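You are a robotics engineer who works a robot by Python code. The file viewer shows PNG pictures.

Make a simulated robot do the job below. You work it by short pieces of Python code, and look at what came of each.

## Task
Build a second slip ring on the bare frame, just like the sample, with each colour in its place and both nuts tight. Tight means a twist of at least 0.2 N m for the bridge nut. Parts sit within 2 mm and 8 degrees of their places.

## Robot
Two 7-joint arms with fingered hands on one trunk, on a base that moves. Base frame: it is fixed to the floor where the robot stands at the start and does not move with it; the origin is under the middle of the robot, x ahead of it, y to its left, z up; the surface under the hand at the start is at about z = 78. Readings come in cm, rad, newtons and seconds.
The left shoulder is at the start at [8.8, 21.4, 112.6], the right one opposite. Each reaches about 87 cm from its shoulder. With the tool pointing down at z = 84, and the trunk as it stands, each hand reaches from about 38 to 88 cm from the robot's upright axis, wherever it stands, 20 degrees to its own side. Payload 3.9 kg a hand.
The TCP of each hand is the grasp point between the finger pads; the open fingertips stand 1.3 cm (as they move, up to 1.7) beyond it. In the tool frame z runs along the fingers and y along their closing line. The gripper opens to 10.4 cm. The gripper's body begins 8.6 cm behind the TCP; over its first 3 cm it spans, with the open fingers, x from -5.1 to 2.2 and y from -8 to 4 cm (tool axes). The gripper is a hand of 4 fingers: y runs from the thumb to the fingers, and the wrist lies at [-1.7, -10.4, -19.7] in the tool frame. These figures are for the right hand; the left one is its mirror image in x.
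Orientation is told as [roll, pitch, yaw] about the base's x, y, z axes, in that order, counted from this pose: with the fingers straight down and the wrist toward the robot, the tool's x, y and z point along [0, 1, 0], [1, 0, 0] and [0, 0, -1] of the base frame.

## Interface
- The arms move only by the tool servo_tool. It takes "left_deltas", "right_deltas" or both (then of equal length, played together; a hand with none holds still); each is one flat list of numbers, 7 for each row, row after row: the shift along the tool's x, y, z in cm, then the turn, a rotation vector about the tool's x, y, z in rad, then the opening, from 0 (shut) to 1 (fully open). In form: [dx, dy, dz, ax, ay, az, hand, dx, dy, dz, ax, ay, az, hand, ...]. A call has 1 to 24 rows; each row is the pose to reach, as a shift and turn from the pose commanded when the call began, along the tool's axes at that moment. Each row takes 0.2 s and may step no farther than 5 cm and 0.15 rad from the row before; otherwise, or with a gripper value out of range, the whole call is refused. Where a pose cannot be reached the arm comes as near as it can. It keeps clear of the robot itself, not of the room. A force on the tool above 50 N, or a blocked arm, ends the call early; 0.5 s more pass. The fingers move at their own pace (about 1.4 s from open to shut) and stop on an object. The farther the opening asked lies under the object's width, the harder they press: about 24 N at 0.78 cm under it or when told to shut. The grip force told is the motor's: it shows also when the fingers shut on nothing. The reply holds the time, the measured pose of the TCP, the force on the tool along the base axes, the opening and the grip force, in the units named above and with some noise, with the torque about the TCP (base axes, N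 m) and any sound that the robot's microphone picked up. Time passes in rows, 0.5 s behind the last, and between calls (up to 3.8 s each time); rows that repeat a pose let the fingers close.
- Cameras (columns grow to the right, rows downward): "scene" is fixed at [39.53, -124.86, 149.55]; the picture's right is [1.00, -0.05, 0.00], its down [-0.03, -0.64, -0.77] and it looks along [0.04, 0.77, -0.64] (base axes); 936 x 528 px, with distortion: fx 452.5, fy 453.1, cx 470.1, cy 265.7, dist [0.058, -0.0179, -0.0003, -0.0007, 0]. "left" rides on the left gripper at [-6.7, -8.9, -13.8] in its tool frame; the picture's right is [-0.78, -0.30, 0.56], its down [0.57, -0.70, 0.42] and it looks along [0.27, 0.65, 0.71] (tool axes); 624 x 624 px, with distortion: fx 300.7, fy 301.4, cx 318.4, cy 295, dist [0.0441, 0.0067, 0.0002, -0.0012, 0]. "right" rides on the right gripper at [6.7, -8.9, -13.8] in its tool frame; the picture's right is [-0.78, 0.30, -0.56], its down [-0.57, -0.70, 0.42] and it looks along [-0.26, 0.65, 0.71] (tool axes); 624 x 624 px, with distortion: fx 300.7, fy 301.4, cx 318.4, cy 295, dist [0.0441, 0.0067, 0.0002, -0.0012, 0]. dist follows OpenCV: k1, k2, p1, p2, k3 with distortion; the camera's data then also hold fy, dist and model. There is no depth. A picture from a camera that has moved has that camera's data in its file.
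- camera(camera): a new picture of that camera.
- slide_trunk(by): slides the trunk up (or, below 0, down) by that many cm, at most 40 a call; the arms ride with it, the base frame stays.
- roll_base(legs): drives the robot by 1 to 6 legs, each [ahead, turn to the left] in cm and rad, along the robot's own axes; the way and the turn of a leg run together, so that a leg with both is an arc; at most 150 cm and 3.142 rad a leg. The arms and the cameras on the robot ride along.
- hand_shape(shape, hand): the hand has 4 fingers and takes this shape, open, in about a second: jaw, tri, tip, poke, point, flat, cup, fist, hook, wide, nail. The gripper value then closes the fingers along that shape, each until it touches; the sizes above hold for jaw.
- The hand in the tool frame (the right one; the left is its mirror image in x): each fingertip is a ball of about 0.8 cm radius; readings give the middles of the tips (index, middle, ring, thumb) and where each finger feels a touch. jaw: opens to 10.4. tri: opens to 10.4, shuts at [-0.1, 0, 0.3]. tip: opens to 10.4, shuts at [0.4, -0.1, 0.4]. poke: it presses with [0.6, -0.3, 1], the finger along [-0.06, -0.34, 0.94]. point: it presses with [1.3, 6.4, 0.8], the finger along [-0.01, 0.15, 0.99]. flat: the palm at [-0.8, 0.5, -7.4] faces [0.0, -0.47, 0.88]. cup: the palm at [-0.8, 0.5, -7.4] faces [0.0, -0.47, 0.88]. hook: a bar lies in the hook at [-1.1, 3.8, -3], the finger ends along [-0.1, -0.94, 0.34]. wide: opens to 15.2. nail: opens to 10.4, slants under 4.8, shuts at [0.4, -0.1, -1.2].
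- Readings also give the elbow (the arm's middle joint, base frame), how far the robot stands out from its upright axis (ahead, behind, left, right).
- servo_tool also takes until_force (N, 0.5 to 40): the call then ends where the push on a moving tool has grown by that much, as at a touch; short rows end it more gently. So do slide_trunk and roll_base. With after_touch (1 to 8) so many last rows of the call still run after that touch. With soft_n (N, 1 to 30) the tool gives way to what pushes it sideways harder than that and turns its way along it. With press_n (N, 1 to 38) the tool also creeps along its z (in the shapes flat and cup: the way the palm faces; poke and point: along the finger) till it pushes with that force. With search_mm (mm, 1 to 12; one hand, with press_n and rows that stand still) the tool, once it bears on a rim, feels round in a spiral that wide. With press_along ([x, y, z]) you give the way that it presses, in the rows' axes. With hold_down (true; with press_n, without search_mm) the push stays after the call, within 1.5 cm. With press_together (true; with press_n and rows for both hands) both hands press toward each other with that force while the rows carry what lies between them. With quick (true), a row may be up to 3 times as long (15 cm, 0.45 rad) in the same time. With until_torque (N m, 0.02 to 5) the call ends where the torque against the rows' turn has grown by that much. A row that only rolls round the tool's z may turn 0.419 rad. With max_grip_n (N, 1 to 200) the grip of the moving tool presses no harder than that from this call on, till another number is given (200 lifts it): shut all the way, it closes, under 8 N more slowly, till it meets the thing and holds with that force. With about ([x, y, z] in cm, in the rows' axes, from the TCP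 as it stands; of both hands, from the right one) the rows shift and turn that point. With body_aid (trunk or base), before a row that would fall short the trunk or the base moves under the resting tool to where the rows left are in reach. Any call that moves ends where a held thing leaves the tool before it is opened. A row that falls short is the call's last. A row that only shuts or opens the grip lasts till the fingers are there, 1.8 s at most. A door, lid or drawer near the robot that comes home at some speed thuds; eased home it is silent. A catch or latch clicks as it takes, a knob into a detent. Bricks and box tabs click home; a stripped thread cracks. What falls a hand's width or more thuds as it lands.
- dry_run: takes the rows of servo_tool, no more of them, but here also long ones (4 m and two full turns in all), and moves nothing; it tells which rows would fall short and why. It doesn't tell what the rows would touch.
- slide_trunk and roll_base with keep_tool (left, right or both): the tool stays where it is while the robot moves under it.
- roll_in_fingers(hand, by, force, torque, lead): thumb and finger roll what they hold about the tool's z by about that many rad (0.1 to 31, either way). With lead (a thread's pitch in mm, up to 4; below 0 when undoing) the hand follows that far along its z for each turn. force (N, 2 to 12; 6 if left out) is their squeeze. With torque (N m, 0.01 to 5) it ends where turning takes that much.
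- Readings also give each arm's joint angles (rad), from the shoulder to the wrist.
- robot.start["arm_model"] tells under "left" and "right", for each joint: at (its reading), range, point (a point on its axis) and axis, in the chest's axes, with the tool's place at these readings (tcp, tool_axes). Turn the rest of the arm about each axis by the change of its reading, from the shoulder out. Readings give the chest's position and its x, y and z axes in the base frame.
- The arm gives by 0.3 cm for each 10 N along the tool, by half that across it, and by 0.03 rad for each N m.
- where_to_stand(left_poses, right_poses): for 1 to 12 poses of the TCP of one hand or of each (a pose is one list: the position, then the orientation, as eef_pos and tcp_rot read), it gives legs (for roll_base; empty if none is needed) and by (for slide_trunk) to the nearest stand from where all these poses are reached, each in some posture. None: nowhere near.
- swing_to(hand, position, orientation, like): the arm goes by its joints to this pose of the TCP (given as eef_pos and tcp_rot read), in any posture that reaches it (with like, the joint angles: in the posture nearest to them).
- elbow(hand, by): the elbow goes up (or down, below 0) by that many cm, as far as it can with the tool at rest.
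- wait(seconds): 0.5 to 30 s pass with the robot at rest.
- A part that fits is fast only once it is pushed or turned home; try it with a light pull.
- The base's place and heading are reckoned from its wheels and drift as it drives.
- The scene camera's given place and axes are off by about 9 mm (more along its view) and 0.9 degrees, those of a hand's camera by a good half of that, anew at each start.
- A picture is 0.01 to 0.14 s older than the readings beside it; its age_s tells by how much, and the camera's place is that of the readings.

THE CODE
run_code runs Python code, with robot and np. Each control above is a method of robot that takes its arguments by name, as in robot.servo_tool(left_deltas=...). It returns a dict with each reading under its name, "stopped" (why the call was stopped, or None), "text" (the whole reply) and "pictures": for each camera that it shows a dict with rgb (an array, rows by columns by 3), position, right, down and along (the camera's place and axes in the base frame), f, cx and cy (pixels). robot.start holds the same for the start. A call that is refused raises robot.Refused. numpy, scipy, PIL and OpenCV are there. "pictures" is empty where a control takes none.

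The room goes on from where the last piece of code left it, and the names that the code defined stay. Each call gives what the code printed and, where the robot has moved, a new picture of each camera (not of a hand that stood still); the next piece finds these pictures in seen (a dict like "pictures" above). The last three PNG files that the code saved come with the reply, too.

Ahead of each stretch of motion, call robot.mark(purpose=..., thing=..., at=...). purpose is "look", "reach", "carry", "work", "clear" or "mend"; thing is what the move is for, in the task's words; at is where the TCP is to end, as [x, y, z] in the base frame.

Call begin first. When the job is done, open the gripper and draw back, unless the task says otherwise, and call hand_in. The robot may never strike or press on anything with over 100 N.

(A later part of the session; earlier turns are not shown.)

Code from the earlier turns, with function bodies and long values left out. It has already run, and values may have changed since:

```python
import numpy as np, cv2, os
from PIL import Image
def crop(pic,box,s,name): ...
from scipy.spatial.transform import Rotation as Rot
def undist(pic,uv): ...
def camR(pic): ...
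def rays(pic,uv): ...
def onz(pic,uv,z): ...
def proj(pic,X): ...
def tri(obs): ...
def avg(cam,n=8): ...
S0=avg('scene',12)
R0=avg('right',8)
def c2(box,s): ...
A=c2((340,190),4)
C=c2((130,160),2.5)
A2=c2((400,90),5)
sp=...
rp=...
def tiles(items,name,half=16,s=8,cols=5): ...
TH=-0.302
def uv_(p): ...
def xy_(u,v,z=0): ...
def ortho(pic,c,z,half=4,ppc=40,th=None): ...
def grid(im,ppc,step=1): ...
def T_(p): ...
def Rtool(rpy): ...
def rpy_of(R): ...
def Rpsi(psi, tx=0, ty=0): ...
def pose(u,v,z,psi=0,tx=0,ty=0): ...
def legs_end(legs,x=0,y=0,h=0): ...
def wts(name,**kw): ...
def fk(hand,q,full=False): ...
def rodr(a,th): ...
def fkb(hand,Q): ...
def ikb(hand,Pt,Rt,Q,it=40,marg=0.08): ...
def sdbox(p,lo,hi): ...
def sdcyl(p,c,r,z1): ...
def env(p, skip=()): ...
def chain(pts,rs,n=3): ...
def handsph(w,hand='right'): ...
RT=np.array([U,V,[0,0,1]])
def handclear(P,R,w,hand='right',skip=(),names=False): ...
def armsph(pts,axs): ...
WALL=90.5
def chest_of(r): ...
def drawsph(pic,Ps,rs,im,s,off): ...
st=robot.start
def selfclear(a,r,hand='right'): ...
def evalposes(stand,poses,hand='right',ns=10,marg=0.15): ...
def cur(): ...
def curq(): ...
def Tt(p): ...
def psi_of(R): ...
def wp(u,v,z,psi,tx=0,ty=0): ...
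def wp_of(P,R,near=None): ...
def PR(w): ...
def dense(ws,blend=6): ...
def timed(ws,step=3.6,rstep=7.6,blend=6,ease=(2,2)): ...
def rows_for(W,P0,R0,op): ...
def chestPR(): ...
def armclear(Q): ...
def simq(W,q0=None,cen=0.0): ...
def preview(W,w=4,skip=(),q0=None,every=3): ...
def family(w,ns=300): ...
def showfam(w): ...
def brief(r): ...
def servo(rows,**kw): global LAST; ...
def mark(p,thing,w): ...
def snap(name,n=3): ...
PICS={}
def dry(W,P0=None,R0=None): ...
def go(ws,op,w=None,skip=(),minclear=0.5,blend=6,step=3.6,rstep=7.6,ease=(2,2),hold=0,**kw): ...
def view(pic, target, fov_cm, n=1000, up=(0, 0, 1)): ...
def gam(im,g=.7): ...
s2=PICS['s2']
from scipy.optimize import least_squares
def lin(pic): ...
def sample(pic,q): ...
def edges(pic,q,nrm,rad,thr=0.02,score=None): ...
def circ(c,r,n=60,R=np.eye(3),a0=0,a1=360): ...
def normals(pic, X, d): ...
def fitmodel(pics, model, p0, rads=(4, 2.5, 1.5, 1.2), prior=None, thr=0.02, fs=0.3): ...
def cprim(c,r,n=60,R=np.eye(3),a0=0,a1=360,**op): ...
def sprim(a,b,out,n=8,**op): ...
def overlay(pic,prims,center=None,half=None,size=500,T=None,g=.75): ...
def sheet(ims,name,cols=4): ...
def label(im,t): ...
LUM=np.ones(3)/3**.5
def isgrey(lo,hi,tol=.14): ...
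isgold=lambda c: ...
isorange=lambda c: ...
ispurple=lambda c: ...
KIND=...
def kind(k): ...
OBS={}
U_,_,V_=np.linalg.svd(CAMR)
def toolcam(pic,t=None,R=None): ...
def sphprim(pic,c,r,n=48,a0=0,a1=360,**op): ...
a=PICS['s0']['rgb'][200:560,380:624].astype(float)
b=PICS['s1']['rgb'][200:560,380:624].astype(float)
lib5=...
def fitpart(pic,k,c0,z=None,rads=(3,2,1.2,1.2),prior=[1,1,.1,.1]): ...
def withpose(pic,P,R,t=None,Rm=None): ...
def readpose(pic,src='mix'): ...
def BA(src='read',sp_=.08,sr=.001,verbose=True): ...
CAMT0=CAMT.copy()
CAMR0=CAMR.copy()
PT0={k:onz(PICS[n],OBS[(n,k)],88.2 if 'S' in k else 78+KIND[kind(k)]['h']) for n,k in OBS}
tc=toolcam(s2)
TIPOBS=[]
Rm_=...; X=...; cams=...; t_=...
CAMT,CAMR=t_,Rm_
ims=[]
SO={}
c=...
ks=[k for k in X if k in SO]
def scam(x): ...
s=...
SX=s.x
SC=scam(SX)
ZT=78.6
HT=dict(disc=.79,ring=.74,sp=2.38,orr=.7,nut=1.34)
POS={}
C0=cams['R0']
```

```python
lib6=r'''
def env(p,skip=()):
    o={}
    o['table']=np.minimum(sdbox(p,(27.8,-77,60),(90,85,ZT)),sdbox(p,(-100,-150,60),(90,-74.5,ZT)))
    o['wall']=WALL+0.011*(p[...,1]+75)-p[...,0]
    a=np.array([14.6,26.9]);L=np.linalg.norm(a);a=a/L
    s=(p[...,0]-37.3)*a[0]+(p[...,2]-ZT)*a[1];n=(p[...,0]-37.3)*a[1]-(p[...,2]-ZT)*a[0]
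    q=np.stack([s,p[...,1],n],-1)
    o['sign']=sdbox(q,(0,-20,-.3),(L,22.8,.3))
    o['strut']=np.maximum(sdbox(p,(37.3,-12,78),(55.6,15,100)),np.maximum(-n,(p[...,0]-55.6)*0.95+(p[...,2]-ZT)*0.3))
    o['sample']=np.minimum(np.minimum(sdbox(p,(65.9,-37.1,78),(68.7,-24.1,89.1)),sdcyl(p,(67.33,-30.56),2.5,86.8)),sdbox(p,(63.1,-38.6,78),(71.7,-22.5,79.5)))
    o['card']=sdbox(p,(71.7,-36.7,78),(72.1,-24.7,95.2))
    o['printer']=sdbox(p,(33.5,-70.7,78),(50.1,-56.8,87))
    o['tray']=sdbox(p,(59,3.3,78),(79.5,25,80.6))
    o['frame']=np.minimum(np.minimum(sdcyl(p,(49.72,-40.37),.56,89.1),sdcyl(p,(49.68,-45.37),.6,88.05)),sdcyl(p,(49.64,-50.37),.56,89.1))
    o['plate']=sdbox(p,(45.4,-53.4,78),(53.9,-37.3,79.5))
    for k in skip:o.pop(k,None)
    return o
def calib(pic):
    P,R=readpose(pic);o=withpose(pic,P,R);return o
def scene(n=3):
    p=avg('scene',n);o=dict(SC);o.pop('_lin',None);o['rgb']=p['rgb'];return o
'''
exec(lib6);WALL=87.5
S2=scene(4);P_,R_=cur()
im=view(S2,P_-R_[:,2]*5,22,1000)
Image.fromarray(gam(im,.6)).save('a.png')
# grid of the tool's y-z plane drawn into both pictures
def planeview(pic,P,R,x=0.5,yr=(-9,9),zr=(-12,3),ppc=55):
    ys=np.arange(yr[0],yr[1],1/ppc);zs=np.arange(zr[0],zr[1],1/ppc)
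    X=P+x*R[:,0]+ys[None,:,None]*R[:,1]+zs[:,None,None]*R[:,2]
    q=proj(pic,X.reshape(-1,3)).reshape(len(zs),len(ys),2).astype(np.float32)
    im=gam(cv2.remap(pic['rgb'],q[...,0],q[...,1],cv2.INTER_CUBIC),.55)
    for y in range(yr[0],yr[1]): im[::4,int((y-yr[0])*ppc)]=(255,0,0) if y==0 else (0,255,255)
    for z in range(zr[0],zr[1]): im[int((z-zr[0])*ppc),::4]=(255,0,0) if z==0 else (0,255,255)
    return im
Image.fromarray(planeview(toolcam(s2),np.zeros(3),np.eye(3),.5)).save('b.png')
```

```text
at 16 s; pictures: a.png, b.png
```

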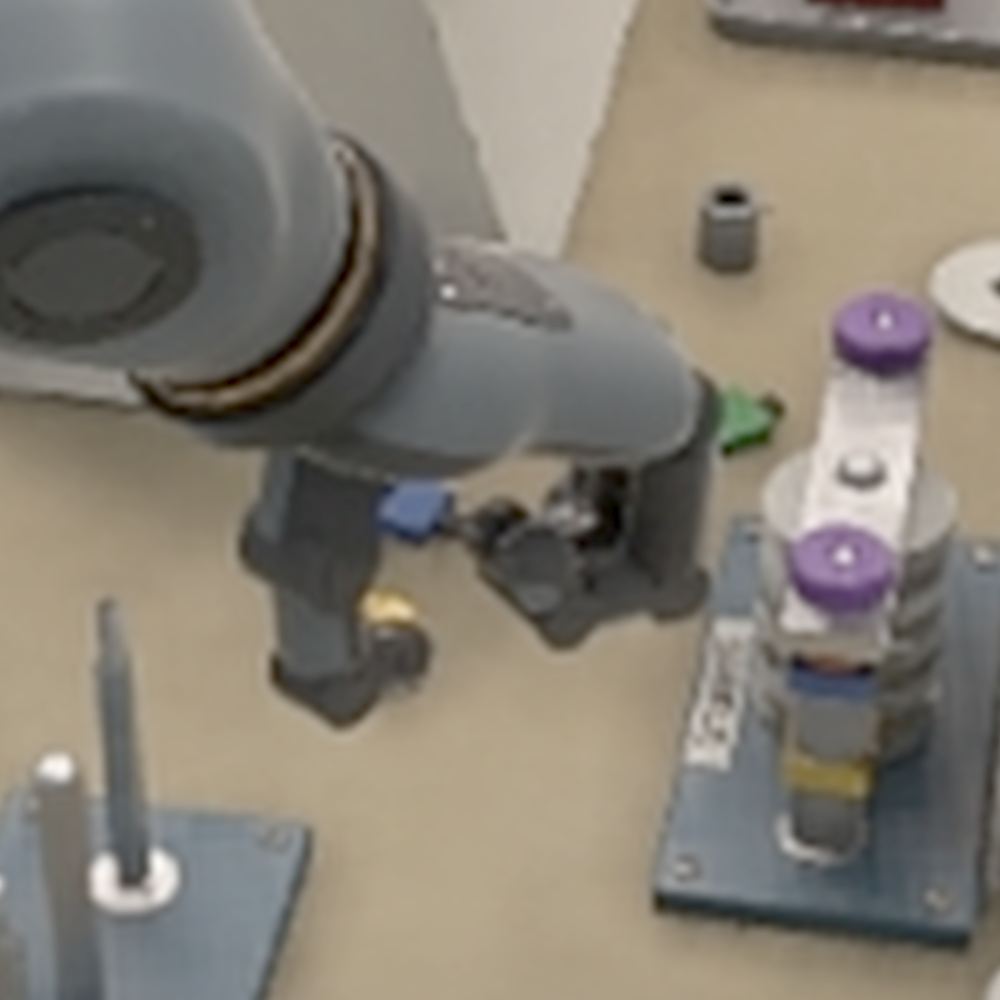

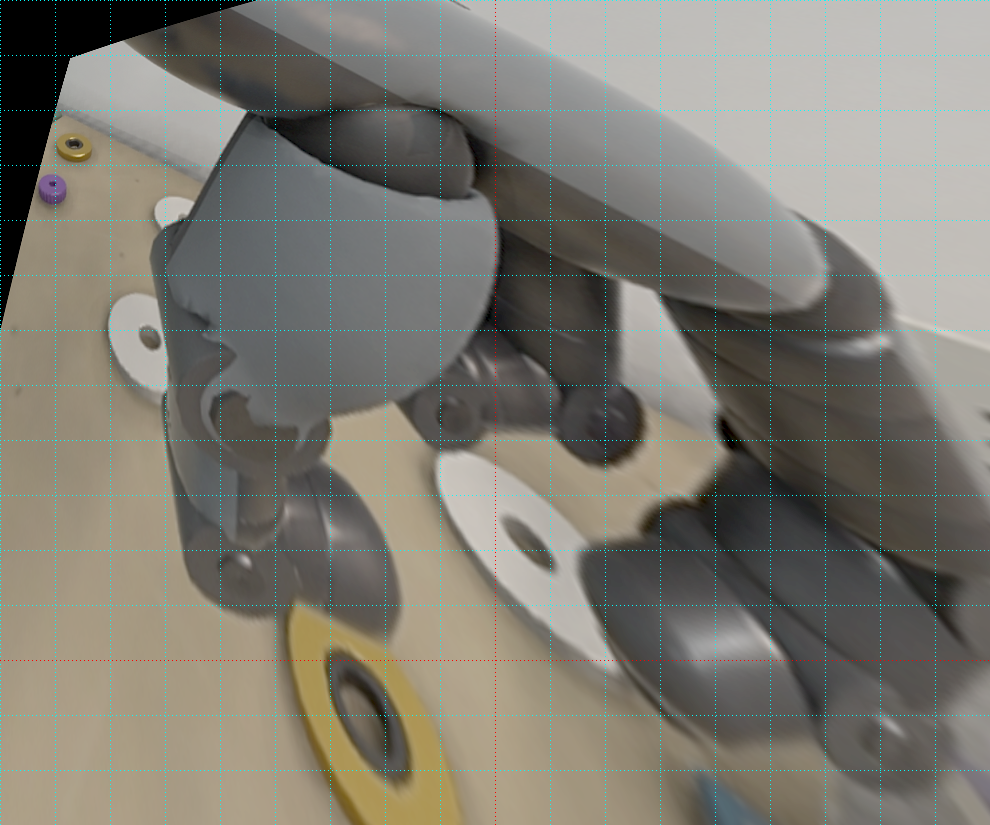

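```python
lib7=r'''
SHAPE='nail'
def handsph(w,hand='right'):
    h=w/2+.8;f=w/10.4
    if SHAPE=='nail' and w<7:
        k=np.clip((7-w)/2.5,0,1);zt=.2-1.5*k
        s=chain([(0.1,-h,zt),(0.1,-h-2.2*k,-2.0),(0.1,-min(h+2.2,4.9),-5.5),(0,-3.4,-9.5)],[.85,.95,1.4,1.9])
        s+=chain([(.9,h,zt),(1.1,h+1.9*k,-1.8),(1.2,min(h+2.8,5.4),-4),(1.2,2.3,-8.8)],[.85,.9,1.1,1.4])
    else:
        s=chain([(0,-h,.2),(0,-2.4-2.3*f,-4.5),(0,-3.4,-9.5)],[.85,1.25,1.9])
        for x in((1.2,) if SHAPE in('nail','tip') else (1.2,-1.1) if SHAPE=='tri' else (1.2,-1.1,-3.6)):
            s+=chain([(x*(.6+.4*f),h,.3),(x,2.4+3.5*f,-1.8),(x,3.2+2.2*f,-4.3),(x,2.3,-8.8)],[.85,.95,1.15,1.4],2)
    for x in((-1.1,-3.4) if SHAPE in('nail','tip') else (-3.4,) if SHAPE=='tri' else ()):
        s+=chain([(x,-.4,-4.7),(x,1.3,-3.7),(x,3.3,-4.6),(x,2.3,-8.8)],[.85,.95,1.1,1.4],2)
    for x in(0.2,-2.9): s+=chain([(x,1.3,-9.5),(x,-3,-12.3),(x*.3-1.2,-6.5,-15)],[2,2.4,3.3])
    s+=[np.array([-1.7,-7.5,-15.8,4.0]),np.array([-1.7,-10.4,-19.7,5.2]),np.array([6.7,-8.9,-13.8,2.0])]
    return np.array(s)
RAD=dict(disc=2.5,ring=2,sp=1,orr=1,nut=1.3)
LOOSE=set(k for k in POS if k not in('brL','brR'))
_env0=env
def env(p,skip=()):
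    o=_env0(p,skip)
    for k in LOOSE:
        if k in skip: continue
        c=POS[k]
        if k=='bridge': o[k]=sdbox(p,(c[0]-1.35,c[1]-6.6,78),(c[0]+1.35,c[1]+6.6,79.4))
        else: o[k]=sdcyl(p,c,RAD.get(kind(k),2.4),c[2])
    return o
def at(pt,z,psi,off=(0.45,-0.12,0),tx=0,ty=0):
    # waypoint that puts tool point off over table point pt (u,v) at height z
    w=wp(0,0,0,psi,tx,ty);R=PR(w)[1];d=RT@(R@np.array(off,float))
    w[:3]=np.array([pt[0],pt[1],z])-d;return w
'''
exec(lib7)
POS['or2'][:2]=(57.39,-46.23)
for psi in[45,60,75,85,95]: print(psi,handclear(*PR(at(POS['or2'],78.2,psi)),3,skip=['table','or2'],names=True))
w1=at(POS['or2'],81,85)
go([wp(58,-46,88,78),w1],.3,skip=['table','or2']);snap('s3');
```

```text
45 (np.float64(-0.0), 'plate')
60 (np.float64(0.8), 'plate')
75 (np.float64(1.7), 'frame')
85 (np.float64(2.3), 'ring3')
95 (np.float64(1.6), 'plate')
rows 8 clear (np.float64(3.5), 'plate') every row is in reach
t 17.6 wp [ 57.78 -46.09  80.87  85.03   0.    -0.06] F [0.1, -0.3, -1.3] T [0.0, 0.01, 0.01] open 3.03 grip 0.1 stopped None
   q [-0.785, 0.393, 0.895, 1.784, 1.48, -1.429, -1.391] elbow [ 24. -54. 106.] chestz 124.75 tips [[0.88, 2.1, -1.21], [-1.07, -0.34, -4.56], [-3.06, -0.71, -5.33], [0.09, -2.37, -1.3]]
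   extra {"right joints allow a turn about the tool's z of": [1.222, -2.443]}
   arm clear [np.float64(9.559630450971252), 'frame']
at 18 s; pictures: scene, right
```

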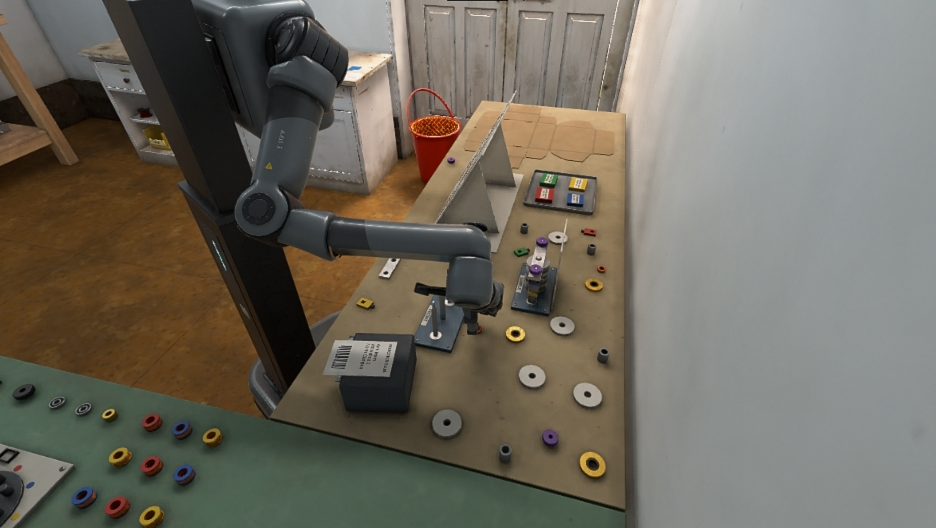

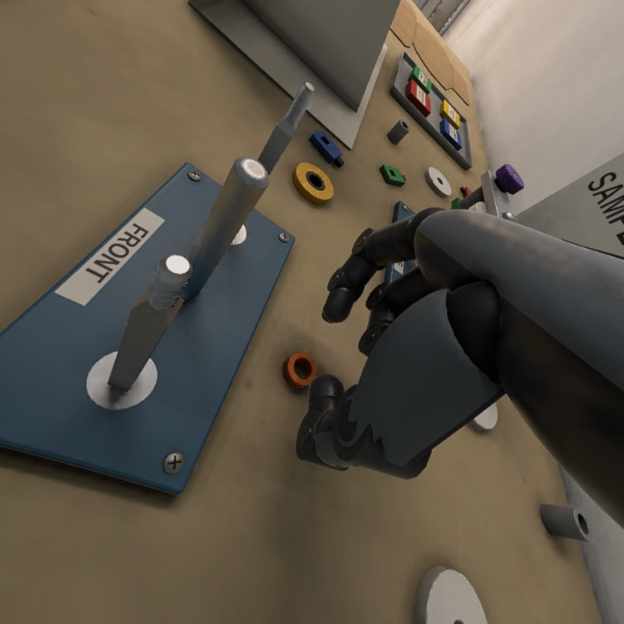

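```python
S3=scene(4);P_,R_=cur();s3=calib(PICS['s3'])
im=gam(view(S3,s3['position'],20,1000),.6)
Image.fromarray(im).save('a.png')
im=cv2.resize(gam(S3['rgb'][240:360,395:515],.6),None,fx=8,fy=8,interpolation=cv2.INTER_CUBIC)
drawsph(S3,[s3['position'],xy_(49.64,-50.37,89.1)],[2,.3],im,8,(395,240))
Image.fromarray(im).save('a.png')
crop(s3,(60,60,340,430),3,'b.png')
c,r_,inf,im=fitpart(s3,'or2',xy_(*POS['or2']));print(Tt(c),r_,inf['n'],inf['rms'],(c-s3['P'])@s3['R'])
print(Tt(s3['position']))
```

```text
[ 57.41925929 -46.41026478  79.3       ] [0.97390293 0.62566195] 81 0.24894324854612562 [ 0.33012249 -0.43608747  1.62295689]
[ 50.20844109 -53.96226513  94.41517163]
at 18 s; pictures: a.png, b.png
```

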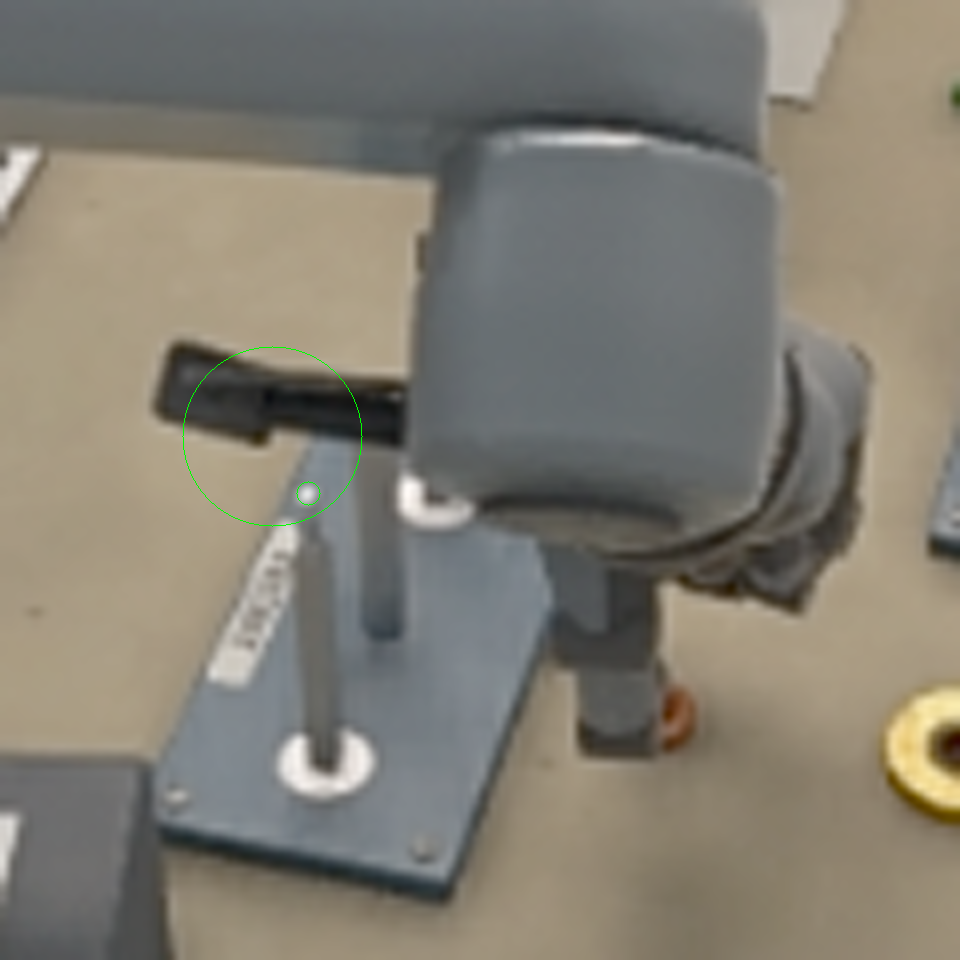

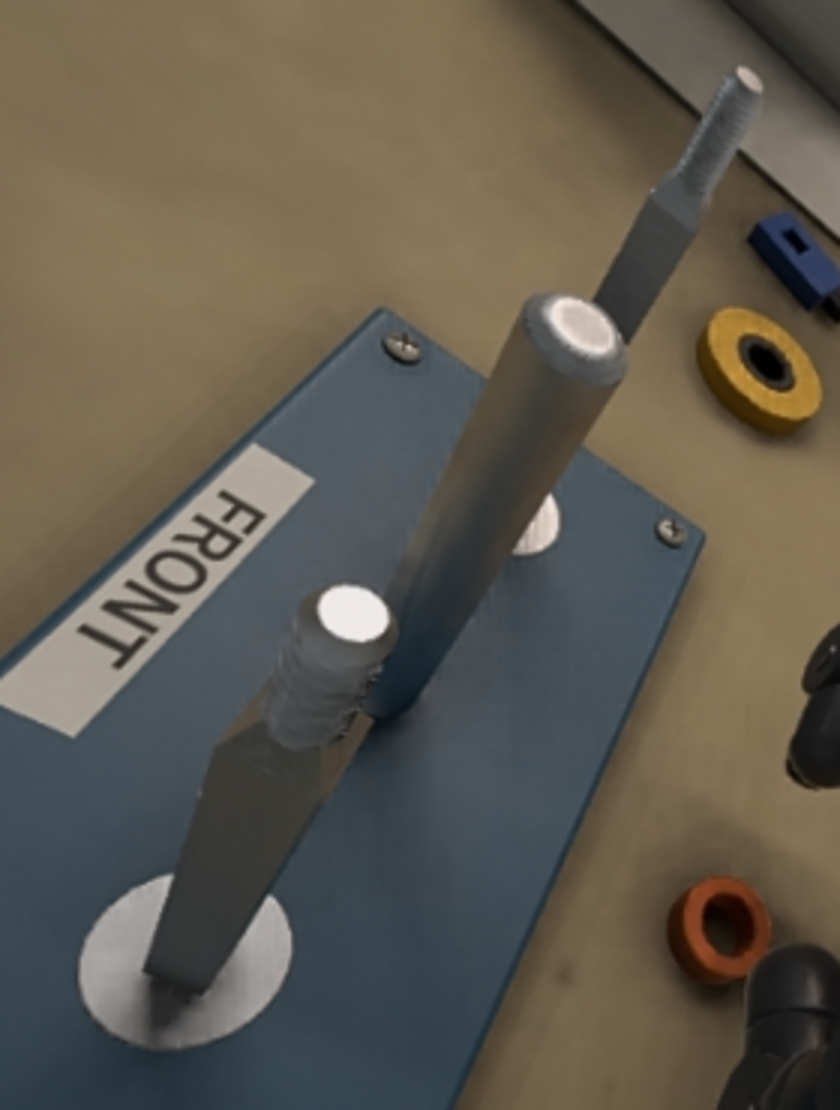

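```python
lib7=lib7.replace("np.array([6.7,-8.9,-13.8,2.0])]","np.array([6.9,-9.0,-14.2,1.5]),np.array([8.3,-9.4,-14.4,1.3]),np.array([4,-9,-14.5,1.1])]").split("RAD=dict")[0]
exec(lib7)
lib8=r'''
GN=['hl','hw','sa','sb','sz','sr','fr','fz','D','tz','tr','hz','hr','la0','la1','lb','shr','sq','sqz']
isblue=lambda c:(c[:,2]>1.15*c[:,0])
def frameprims(g,F,cam,stack=0,use=None):
    # F: (origin, R) of frame: x depth, y left, z up from plate top
    o,R=F;g=dict(zip(GN,g)) if not isinstance(g,dict) else g
    T=lambda *p:o+R@np.array(p,float);ex,ey,ez=R.T;m=[];c=(cam-o)@R
    hl,hw=g['hl'],g['hw'];use=use or ('edge','label','flange','tip','shaft','screw')
    if 'edge' in use:
        for s in(1,-1):
            if s*c[0]<hw: m.append(sprim(T(s*hw,-hl,0),T(s*hw,hl,0),s*ex,30,inside=isblue,outside=lambda c:~isblue(c),score=[1,.2,-1],w=.5))
            if s*c[1]<hl: m.append(sprim(T(-hw,s*hl,0),T(hw,s*hl,0),s*ey,16,inside=isblue,outside=lambda c:~isblue(c),score=[1,.2,-1],w=.5))
    if 'label' in use:
        a0,a1,b=g['la0'],g['la1'],g['lb'];op=dict(score=-LUM,outside=isblue,inside=isgrey(.25,1.1))
        m+=[sprim(T(a0,-b,0),T(a0,b,0),-ex,16,**op),sprim(T(a1,-b,0),T(a1,b,0),ex,16,**op),sprim(T(a0,b,0),T(a1,b,0),ey,6,**op),sprim(T(a0,-b,0),T(a1,-b,0),-ey,6,**op)]
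    if 'flange' in use:
        for s in(1,-1): m.append(cprim(T(0,s*g['D'],g['fz']),g['fr'],36,R,score=-LUM,outside=isblue,inside=isgrey(.22,1.1,.2)))
    if 'tip' in use:
        for s in(1,-1): m.append(cprim(T(0,s*g['D'],g['tz']),g['tr'],20,R,score=-LUM,thr=.04))
    if 'shaft' in use: m.append(cprim(T(0,0,g['hz']),g['hr'],24,R,score=-LUM,thr=.03))
    if 'screw' in use:
        for s in(1,-1):
            for t in(1,-1): m.append(cprim(T(s*g['sa'],t*g['sb'],g['sz']),g['sr'],14,R,score=[-1,0,1],outside=isblue,thr=.008,w=.5))
    return m
def FR(f): return xy_(f[0],f[1],f[2]),Rot.from_euler('z',TH+f[3]).as_matrix()
def moved(F,pic,d):
    # equivalent frame pose if the camera were shifted by d (6)
    o,R=F;Rd=Rot.from_rotvec(d[3:]).as_matrix();c=pic['position']
    return Rd.T@(o-c-d[:3])+c,Rd.T@R
'''
exec(lib8)
pics=[calib(PICS['s3']),cams['s2'],cams['s1'],cams['R0']]
g0=np.array([8,4.15,3.35,7.25,.05,.33,1.2,.05,5,9.7,.18,8.65,.38,-3.95,-2.8,3.05,.6,.4,7.2])
f0=np.array([49.68,-45.37,79.4,-.008])
ims=[overlay(p,frameprims(g0,FR(f0),p['position']),center=c,half=h,size=700) for p,c,h in zip(pics,[(160,280),(100,470),(90,560),(260,520)],[220,160,100,110])]
sheet(ims,'a.png',2)
```

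```text
at 18 s; pictures: a.png
```

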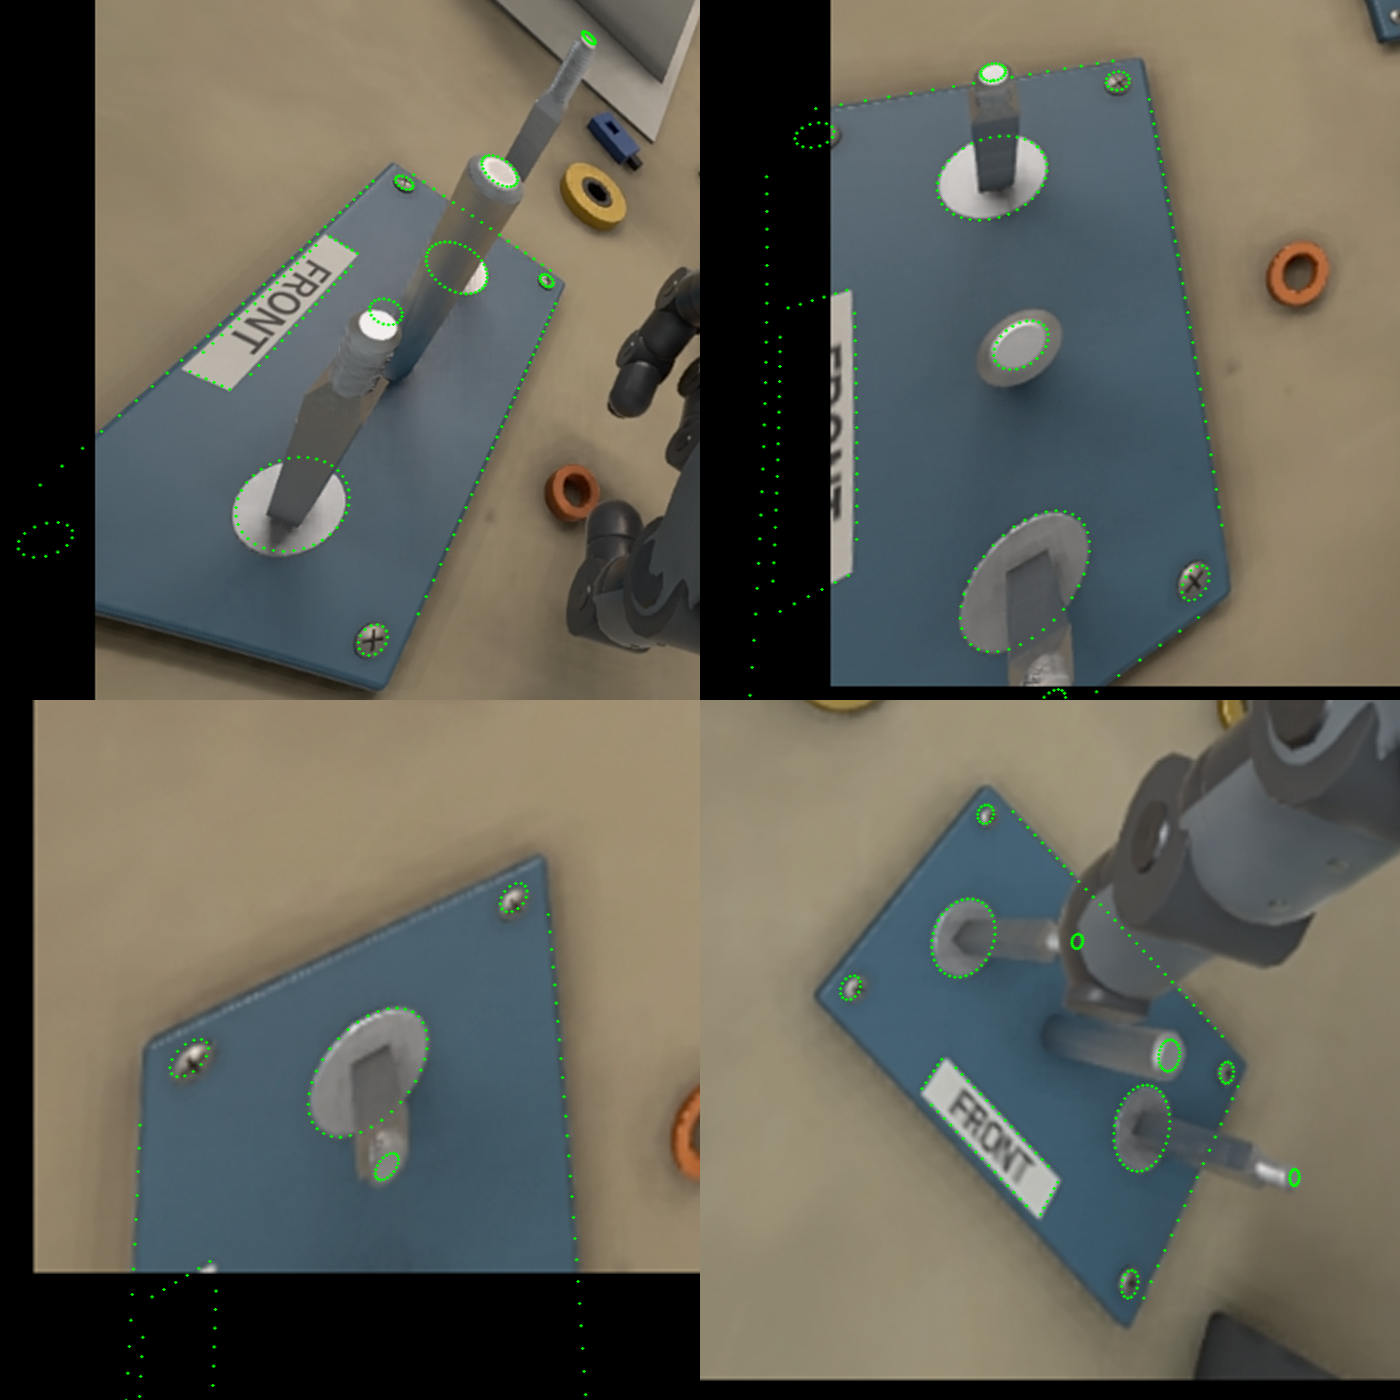

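```python
for i,p in enumerate(pics): p['i']=i
ng=len(g0)
def mk(use):
    def model(p,pic):
        d=p[ng+4+6*pic['i']:ng+10+6*pic['i']]
        return frameprims(p[:ng],moved(FR(p[ng:ng+4]),pic,d),pic['position'],use=use)
    return model
pr=np.r_[np.full(ng,.15),.3,.3,.3,.01,np.tile([.07]*3+[.0015]*3,4)]
pr[GN.index('D')]=.02
p=np.r_[g0,f0,np.zeros(24)];p00=p.copy()
p,inf=fitmodel(pics,mk(('edge','label','flange','screw')),p,rads=(4,2.5,1.5),prior=pr)
# init tips from clicks
def tipres(x):
    q=p.copy();q[GN.index('tz')]=x[0];q[GN.index('hz')]=x[1];r=[]
    for i,b,z,uv in[(0,-5,0,(177.5,264)),(0,5,0,(309,86)),(1,5,0,(74,343.7)),(0,0,1,(254,168)),(1,0,1,(85.3,467.3))]:
        o,R=moved(FR(q[ng:ng+4]),pics[i],q[ng+4+6*i:ng+10+6*i]);r+=list(proj(pics[i],o+R@[0,b,x[z]])[0]-uv)
    return r
s=least_squares(tipres,[9.7,8.6]);print(s.x,np.round(s.fun,1))
p[GN.index('tz')],p[GN.index('hz')]=s.x
p,inf=fitmodel(pics,mk(None),p,rads=(4,2.5,1.5,1.2),prior=pr)
print(dict(zip(GN,p[:ng].round(3).tolist())),p[ng:ng+4],p[ng+4:].reshape(-1,6).round(4),inf['n'],inf['of'],inf['rms'])
ims=[overlay(q,mk(None)(p,q),center=c,half=h,size=700,T=T) for q,c,h,T in zip(pics,[(180,270),(100,470),(90,560),(260,520)],[200,160,100,110],inf['T'])]
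sheet(ims,'a.png',2)
GP=p.copy()
```

```text
[9.47198277 8.57794401] [-0.6 -1.1 -0.4  0.8  0.4 -0.5 -0.5 -0.2  1.6 -0.3]
{'hl': 7.95, 'hw': 4.153, 'sa': 3.309, 'sb': 7.134, 'sz': 0.028, 'sr': 0.374, 'fr': 1.181, 'fz': -0.018, 'D': 5.012, 'tz': 9.504, 'tr': 0.202, 'hz': 8.581, 'hr': 0.376, 'la0': -3.974, 'la1': -2.848, 'lb': 3.03, 'shr': 0.6, 'sq': 0.4, 'sqz': 7.2} [ 49.66460113 -45.4761483   79.53472384  -0.01106867] [[-0.022   0.0922  0.0174 -0.0046 -0.0003  0.0004]
 [ 0.0441 -0.1575  0.0413  0.002   0.0036  0.001 ]
 [-0.0029  0.0332 -0.0925 -0.0029  0.0009 -0.0009]
 [-0.0114  0.0434  0.0178 -0.0023  0.0007 -0.0005]] 722 1234 0.20673861448181918
at 18 s; pictures: a.png
```

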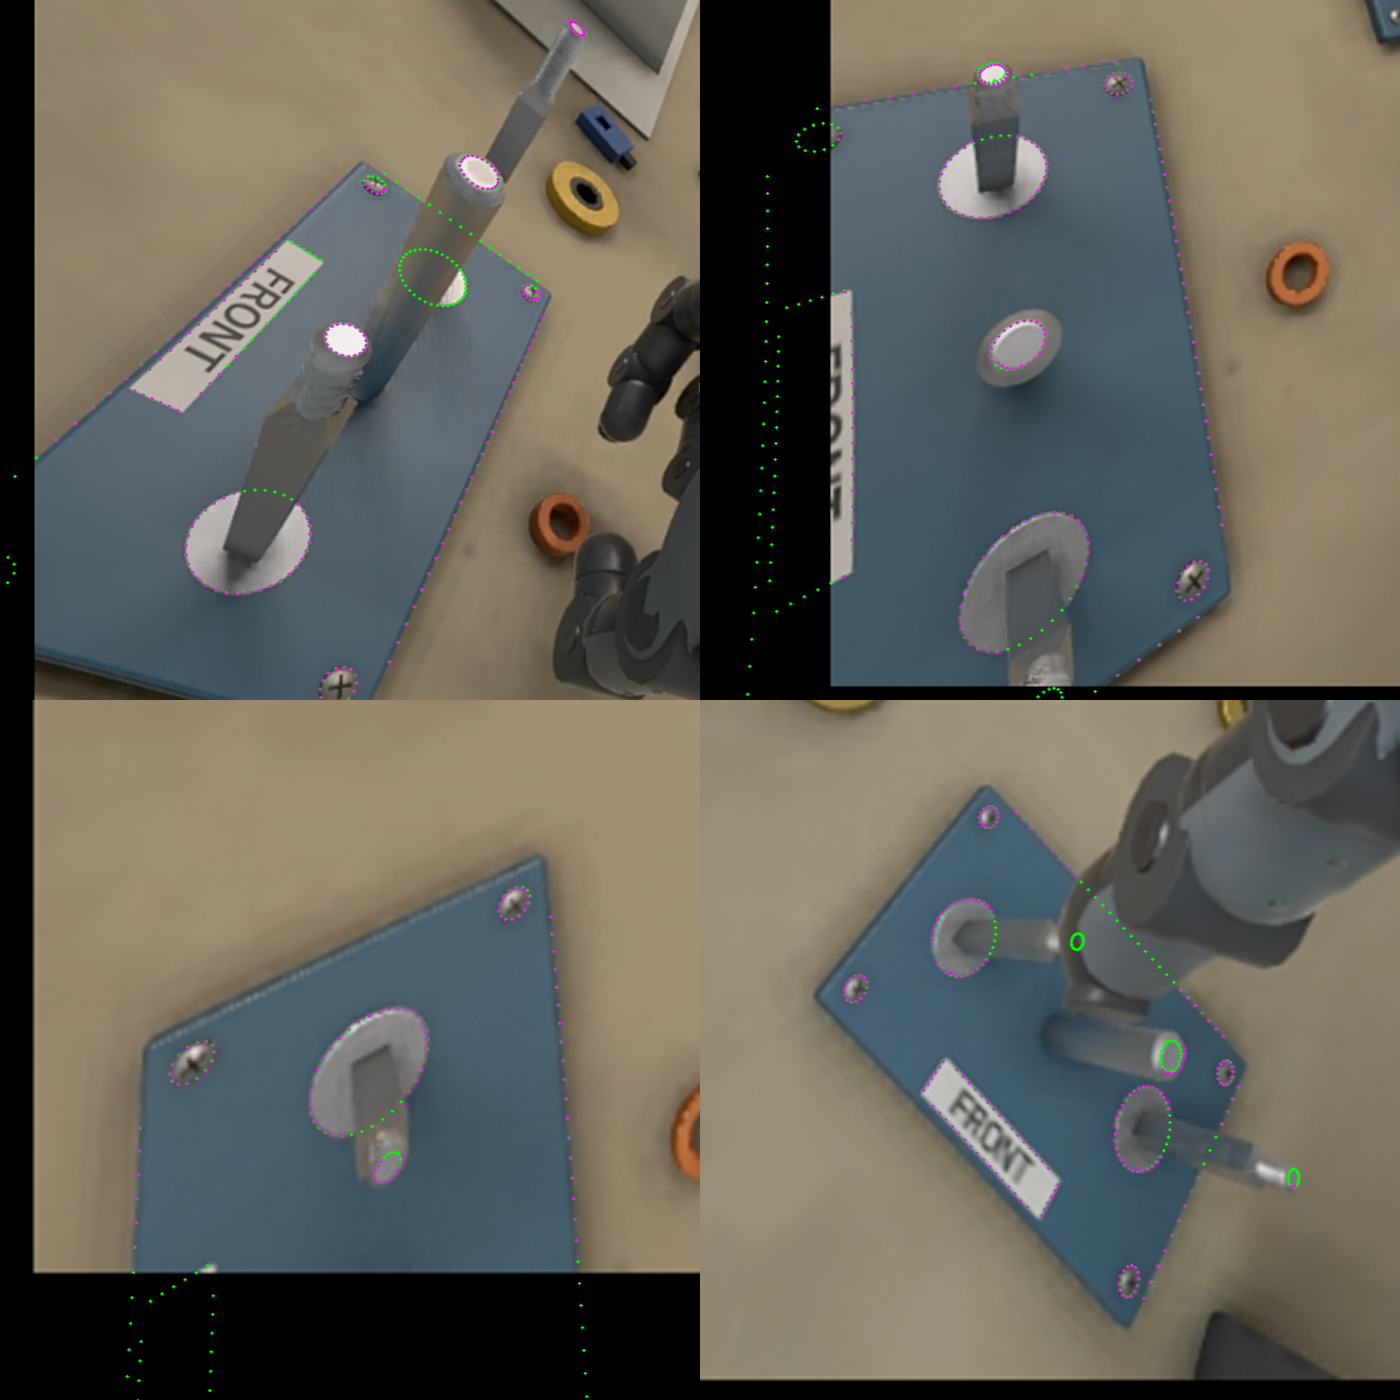

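```python
FG=dict(zip(GN,GP[:ng]));FF=GP[ng:ng+4].copy()
def rel(steps,op):
    op=np.broadcast_to(op,(len(steps),));rows=[]
    for s,o in zip(steps,op): rows+=list(s)+[0]*(6-len(s))+[o]
    return [float(x) for x in rows]
d=np.array([-.12,-.25,1.6])
servo(rel([d*.4,d*.8,d],.3))
r=servo(rel([[0,0,0]]*6,.3),press_n=3);print(r['text'])
snap('s4');
```

```text
t 18.4 wp [ 57.85 -46.4   79.39  84.91   0.11  -0.23] F [0.2, -0.6, 1.2] T [-0.01, 0.01, -0.03] open 3.03 grip 0.1 stopped None
   q [-0.766, 0.394, 0.88, 1.737, 1.47, -1.414, -1.424] elbow [ 24. -54. 106.] chestz 124.75 tips [[0.88, 2.1, -1.21], [-1.07, -0.34, -4.56], [-3.06, -0.71, -5.33], [0.09, -2.37, -1.3]]
   extra {"right joints allow a turn about the tool's z of": [1.222, -2.443]}
t 20.1 wp [ 57.93 -46.38  78.59  85.03   0.17  -0.17] F [0.9, 0.2, -0.6] T [0.01, 0.0, -0.02] open 3.03 grip 0.1 stopped None
   q [-0.759, 0.394, 0.871, 1.719, 1.463, -1.405, -1.436] elbow [ 24. -54. 106.] chestz 124.75 tips [[0.88, 2.1, -1.21], [-1.07, -0.34, -4.56], [-3.06, -0.71, -5.33], [0.09, -2.37, -1.3]]
   extra {'left_mean force': [-0.08, 0.01, 0.1], 'right_mean force': [-0.05, 0.33, -0.33], "right joints allow a turn about the tool's z of": [1.222, -2.443]}
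time: 20.1
left_eef_pos: [44.95, 8.46, 129.6]
left_tcp_rot: [0.0, 0.001, 0.727]
left_contact_force: [-0.2, 0.2, 0.3]
left_mean force: [-0.08, 0.01, 0.1]
left_wrist_torque: [0.02, 0.01, 0.02]
left_opening: 10.36
left_gripper_force: 0.0
left_shape: jaw
left_fingertips: [[-1.15, 5.89, 0.3], [1.03, 5.93, 0.36], [3.51, 6.01, 0.02], [-0.06, -6.02, 0.14]]
left_joint angles: [2.07, 0.604, -1.396, 1.11, -1.602, 1.44, -2.178]
left_elbow: [4.36, 14.12, 143.01]
right_eef_pos: [41.51, -61.51, 78.59]
right_tcp_rot: [-0.003, 0.003, 1.182]
right_contact_force: [0.9, 0.2, -0.6]
right_mean force: [-0.05, 0.33, -0.33]
right_wrist_torque: [0.01, 0.0, -0.02]
right_opening: 3.03
right_gripper_force: 0.1
right_shape: nail
right_fingertips: [[0.88, 2.1, -1.21], [-1.07, -0.34, -4.56], [-3.06, -0.71, -5.33], [0.09, -2.37, -1.3]]
right_joint angles: [-0.759, 0.394, 0.871, 1.719, 1.463, -1.405, -1.436]
right_elbow: [7.2, -58.51, 105.81]
right joints allow a turn about the tool's z of: [1.222, -2.443]
trunk travel left (down, up): [-70.0, 24.0]
robot x, y, heading: [-5.34, -25.3, 0.726]
stands out: [67.8, 24.0, 29.8, 69.8]
chest position: [-5.52, -25.15, 124.75]
chest axes: [[0.7473, 0.6645, -0.0001], [-0.6645, 0.7473, 0.0002], [0.0001, -0.0001, 1.0]]
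at 20 s; pictures: scene, right
```

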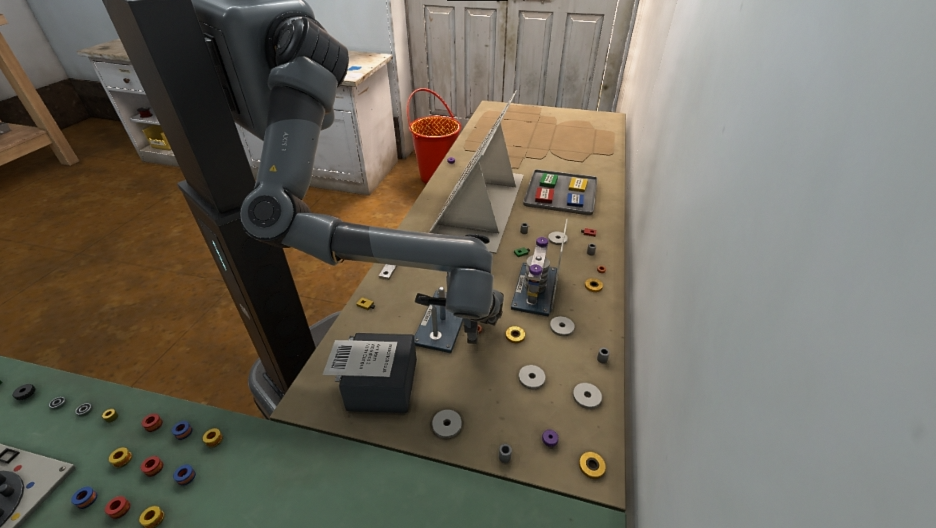

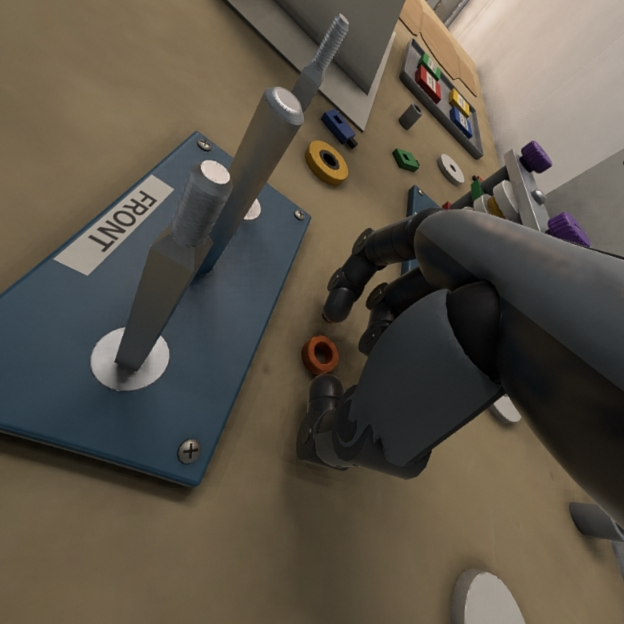

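```python
s4=calib(PICS['s4'])
c,r_,inf,im=fitpart(s4,'or2',xy_(57.42,-46.35,79.3));print(Tt(c),r_,inf['n'],inf['rms'],(c-s4['P'])@s4['R'])
r=servo(rel([[0,0,0]]*6,.3),press_n=3)
snap('s5');s5=calib(PICS['s5'])
c,r_,inf,im=fitpart(s5,'or2',xy_(57.42,-46.35,79.3));print(Tt(c),r_,inf['n'],inf['rms'],(c-s5['P'])@s5['R'])
crop(s5,(280,280,380,420),8,'a.png')
```

```text
[ 57.40130769 -46.61210789  79.3       ] [0.99081321 0.60483935] 83 0.18975559576061907 [ 0.48763172 -0.23253149 -0.63930751]
t 21.6 wp [ 58.09 -46.36  78.09  85.03   0.17  -0.17] F [0.5, 0.1, 0.8] T [-0.01, -0.02, 0.02] open 3.03 grip 0.0 stopped None
   q [-0.749, 0.394, 0.862, 1.7, 1.457, -1.398, -1.447] elbow [ 24. -54. 105.] chestz 124.75 tips [[0.88, 2.1, -1.21], [-1.07, -0.34, -4.56], [-3.06, -0.71, -5.33], [0.09, -2.37, -1.3]]
   extra {'left_mean force': [-0.06, 0.02, 0.03], 'right_mean force': [0.17, 0.13, 0.02], "right joints allow a turn about the tool's z of": [1.222, -2.443]}
[ 57.48439632 -46.51980563  79.3       ] [0.98249431 0.61351498] 82 0.20175011994078548 [ 0.52166904 -0.20792184 -1.2244418 ]
at 22 s; pictures: scene, right, a.png
```

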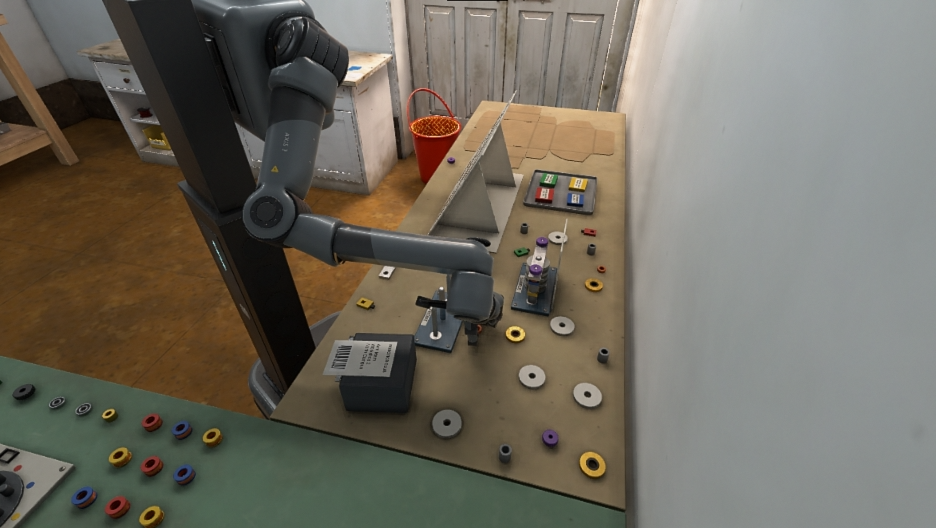

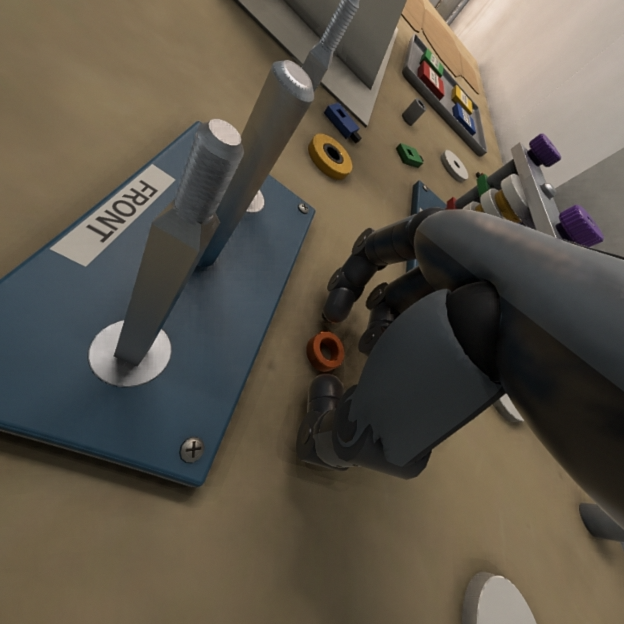

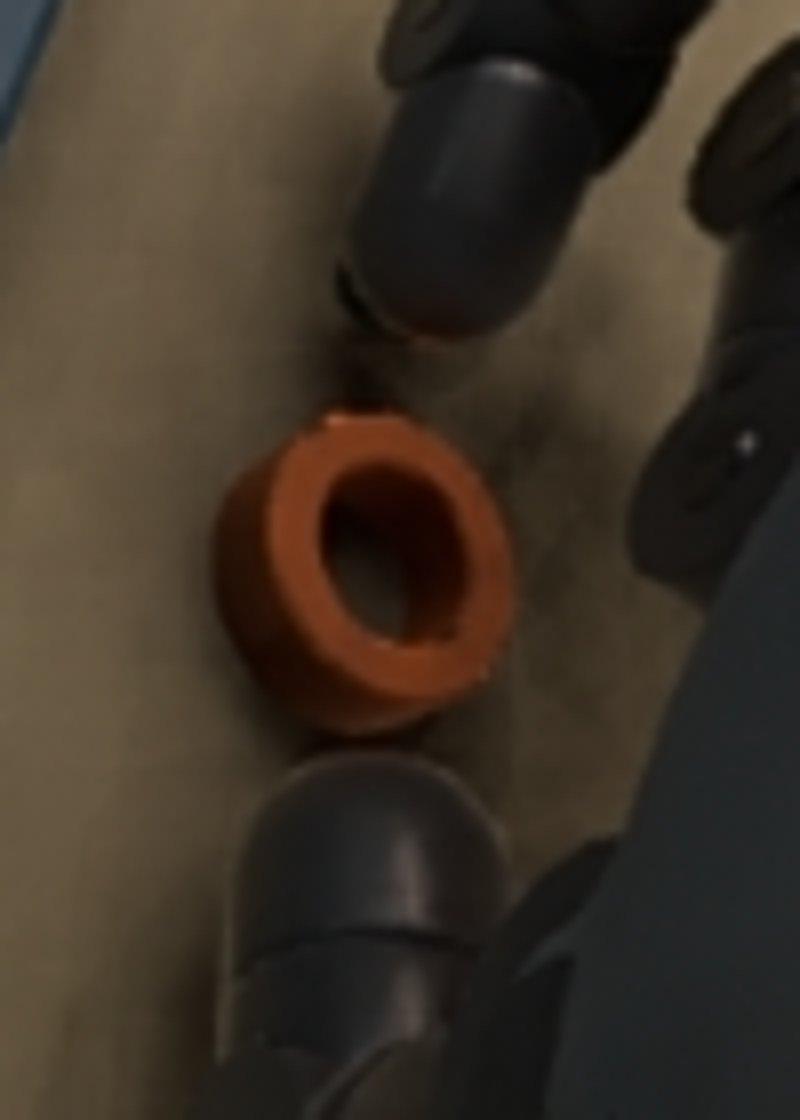

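```python
r=servo(rel([[0,0,0]]*6,.3),press_n=3)
snap('s6');s6=calib(PICS['s6'])
c,r_,inf,im=fitpart(s6,'or2',xy_(57.42,-46.45,79.3));print(Tt(c),r_,inf['n'],inf['rms'],(c-s6['P'])@s6['R'])
crop(s6,(280,280,380,420),8,'a.png')
```

```text
t 23.1 wp [ 57.97 -46.37  77.6   85.03   0.06  -0.17] F [-0.1, 0.9, 3.0] T [0.06, 0.0, 0.02] open 3.22 grip 0.1 stopped None
   q [-0.744, 0.394, 0.857, 1.688, 1.456, -1.393, -1.457] elbow [ 24. -54. 105.] chestz 124.76 tips [[0.88, 2.1, -1.21], [-1.07, -0.34, -4.56], [-3.06, -0.71, -5.33], [0.12, -2.48, -1.44]]
   extra {'left_mean force': [-0.05, -0.09, -0.17], 'right_mean force': [-0.24, 0.03, 0.64], 'right_touch': [[1.21, 1.78, -0.48], None, None, None], "right joints allow a turn about the tool's z of": [1.222, -2.443]}
[ 57.39828941 -46.5433222   79.3       ] [0.98770597 0.61340819] 70 0.2020656536331634 [ 0.46354938 -0.19834509 -1.69567052]
at 23 s; pictures: scene, right, a.png
```

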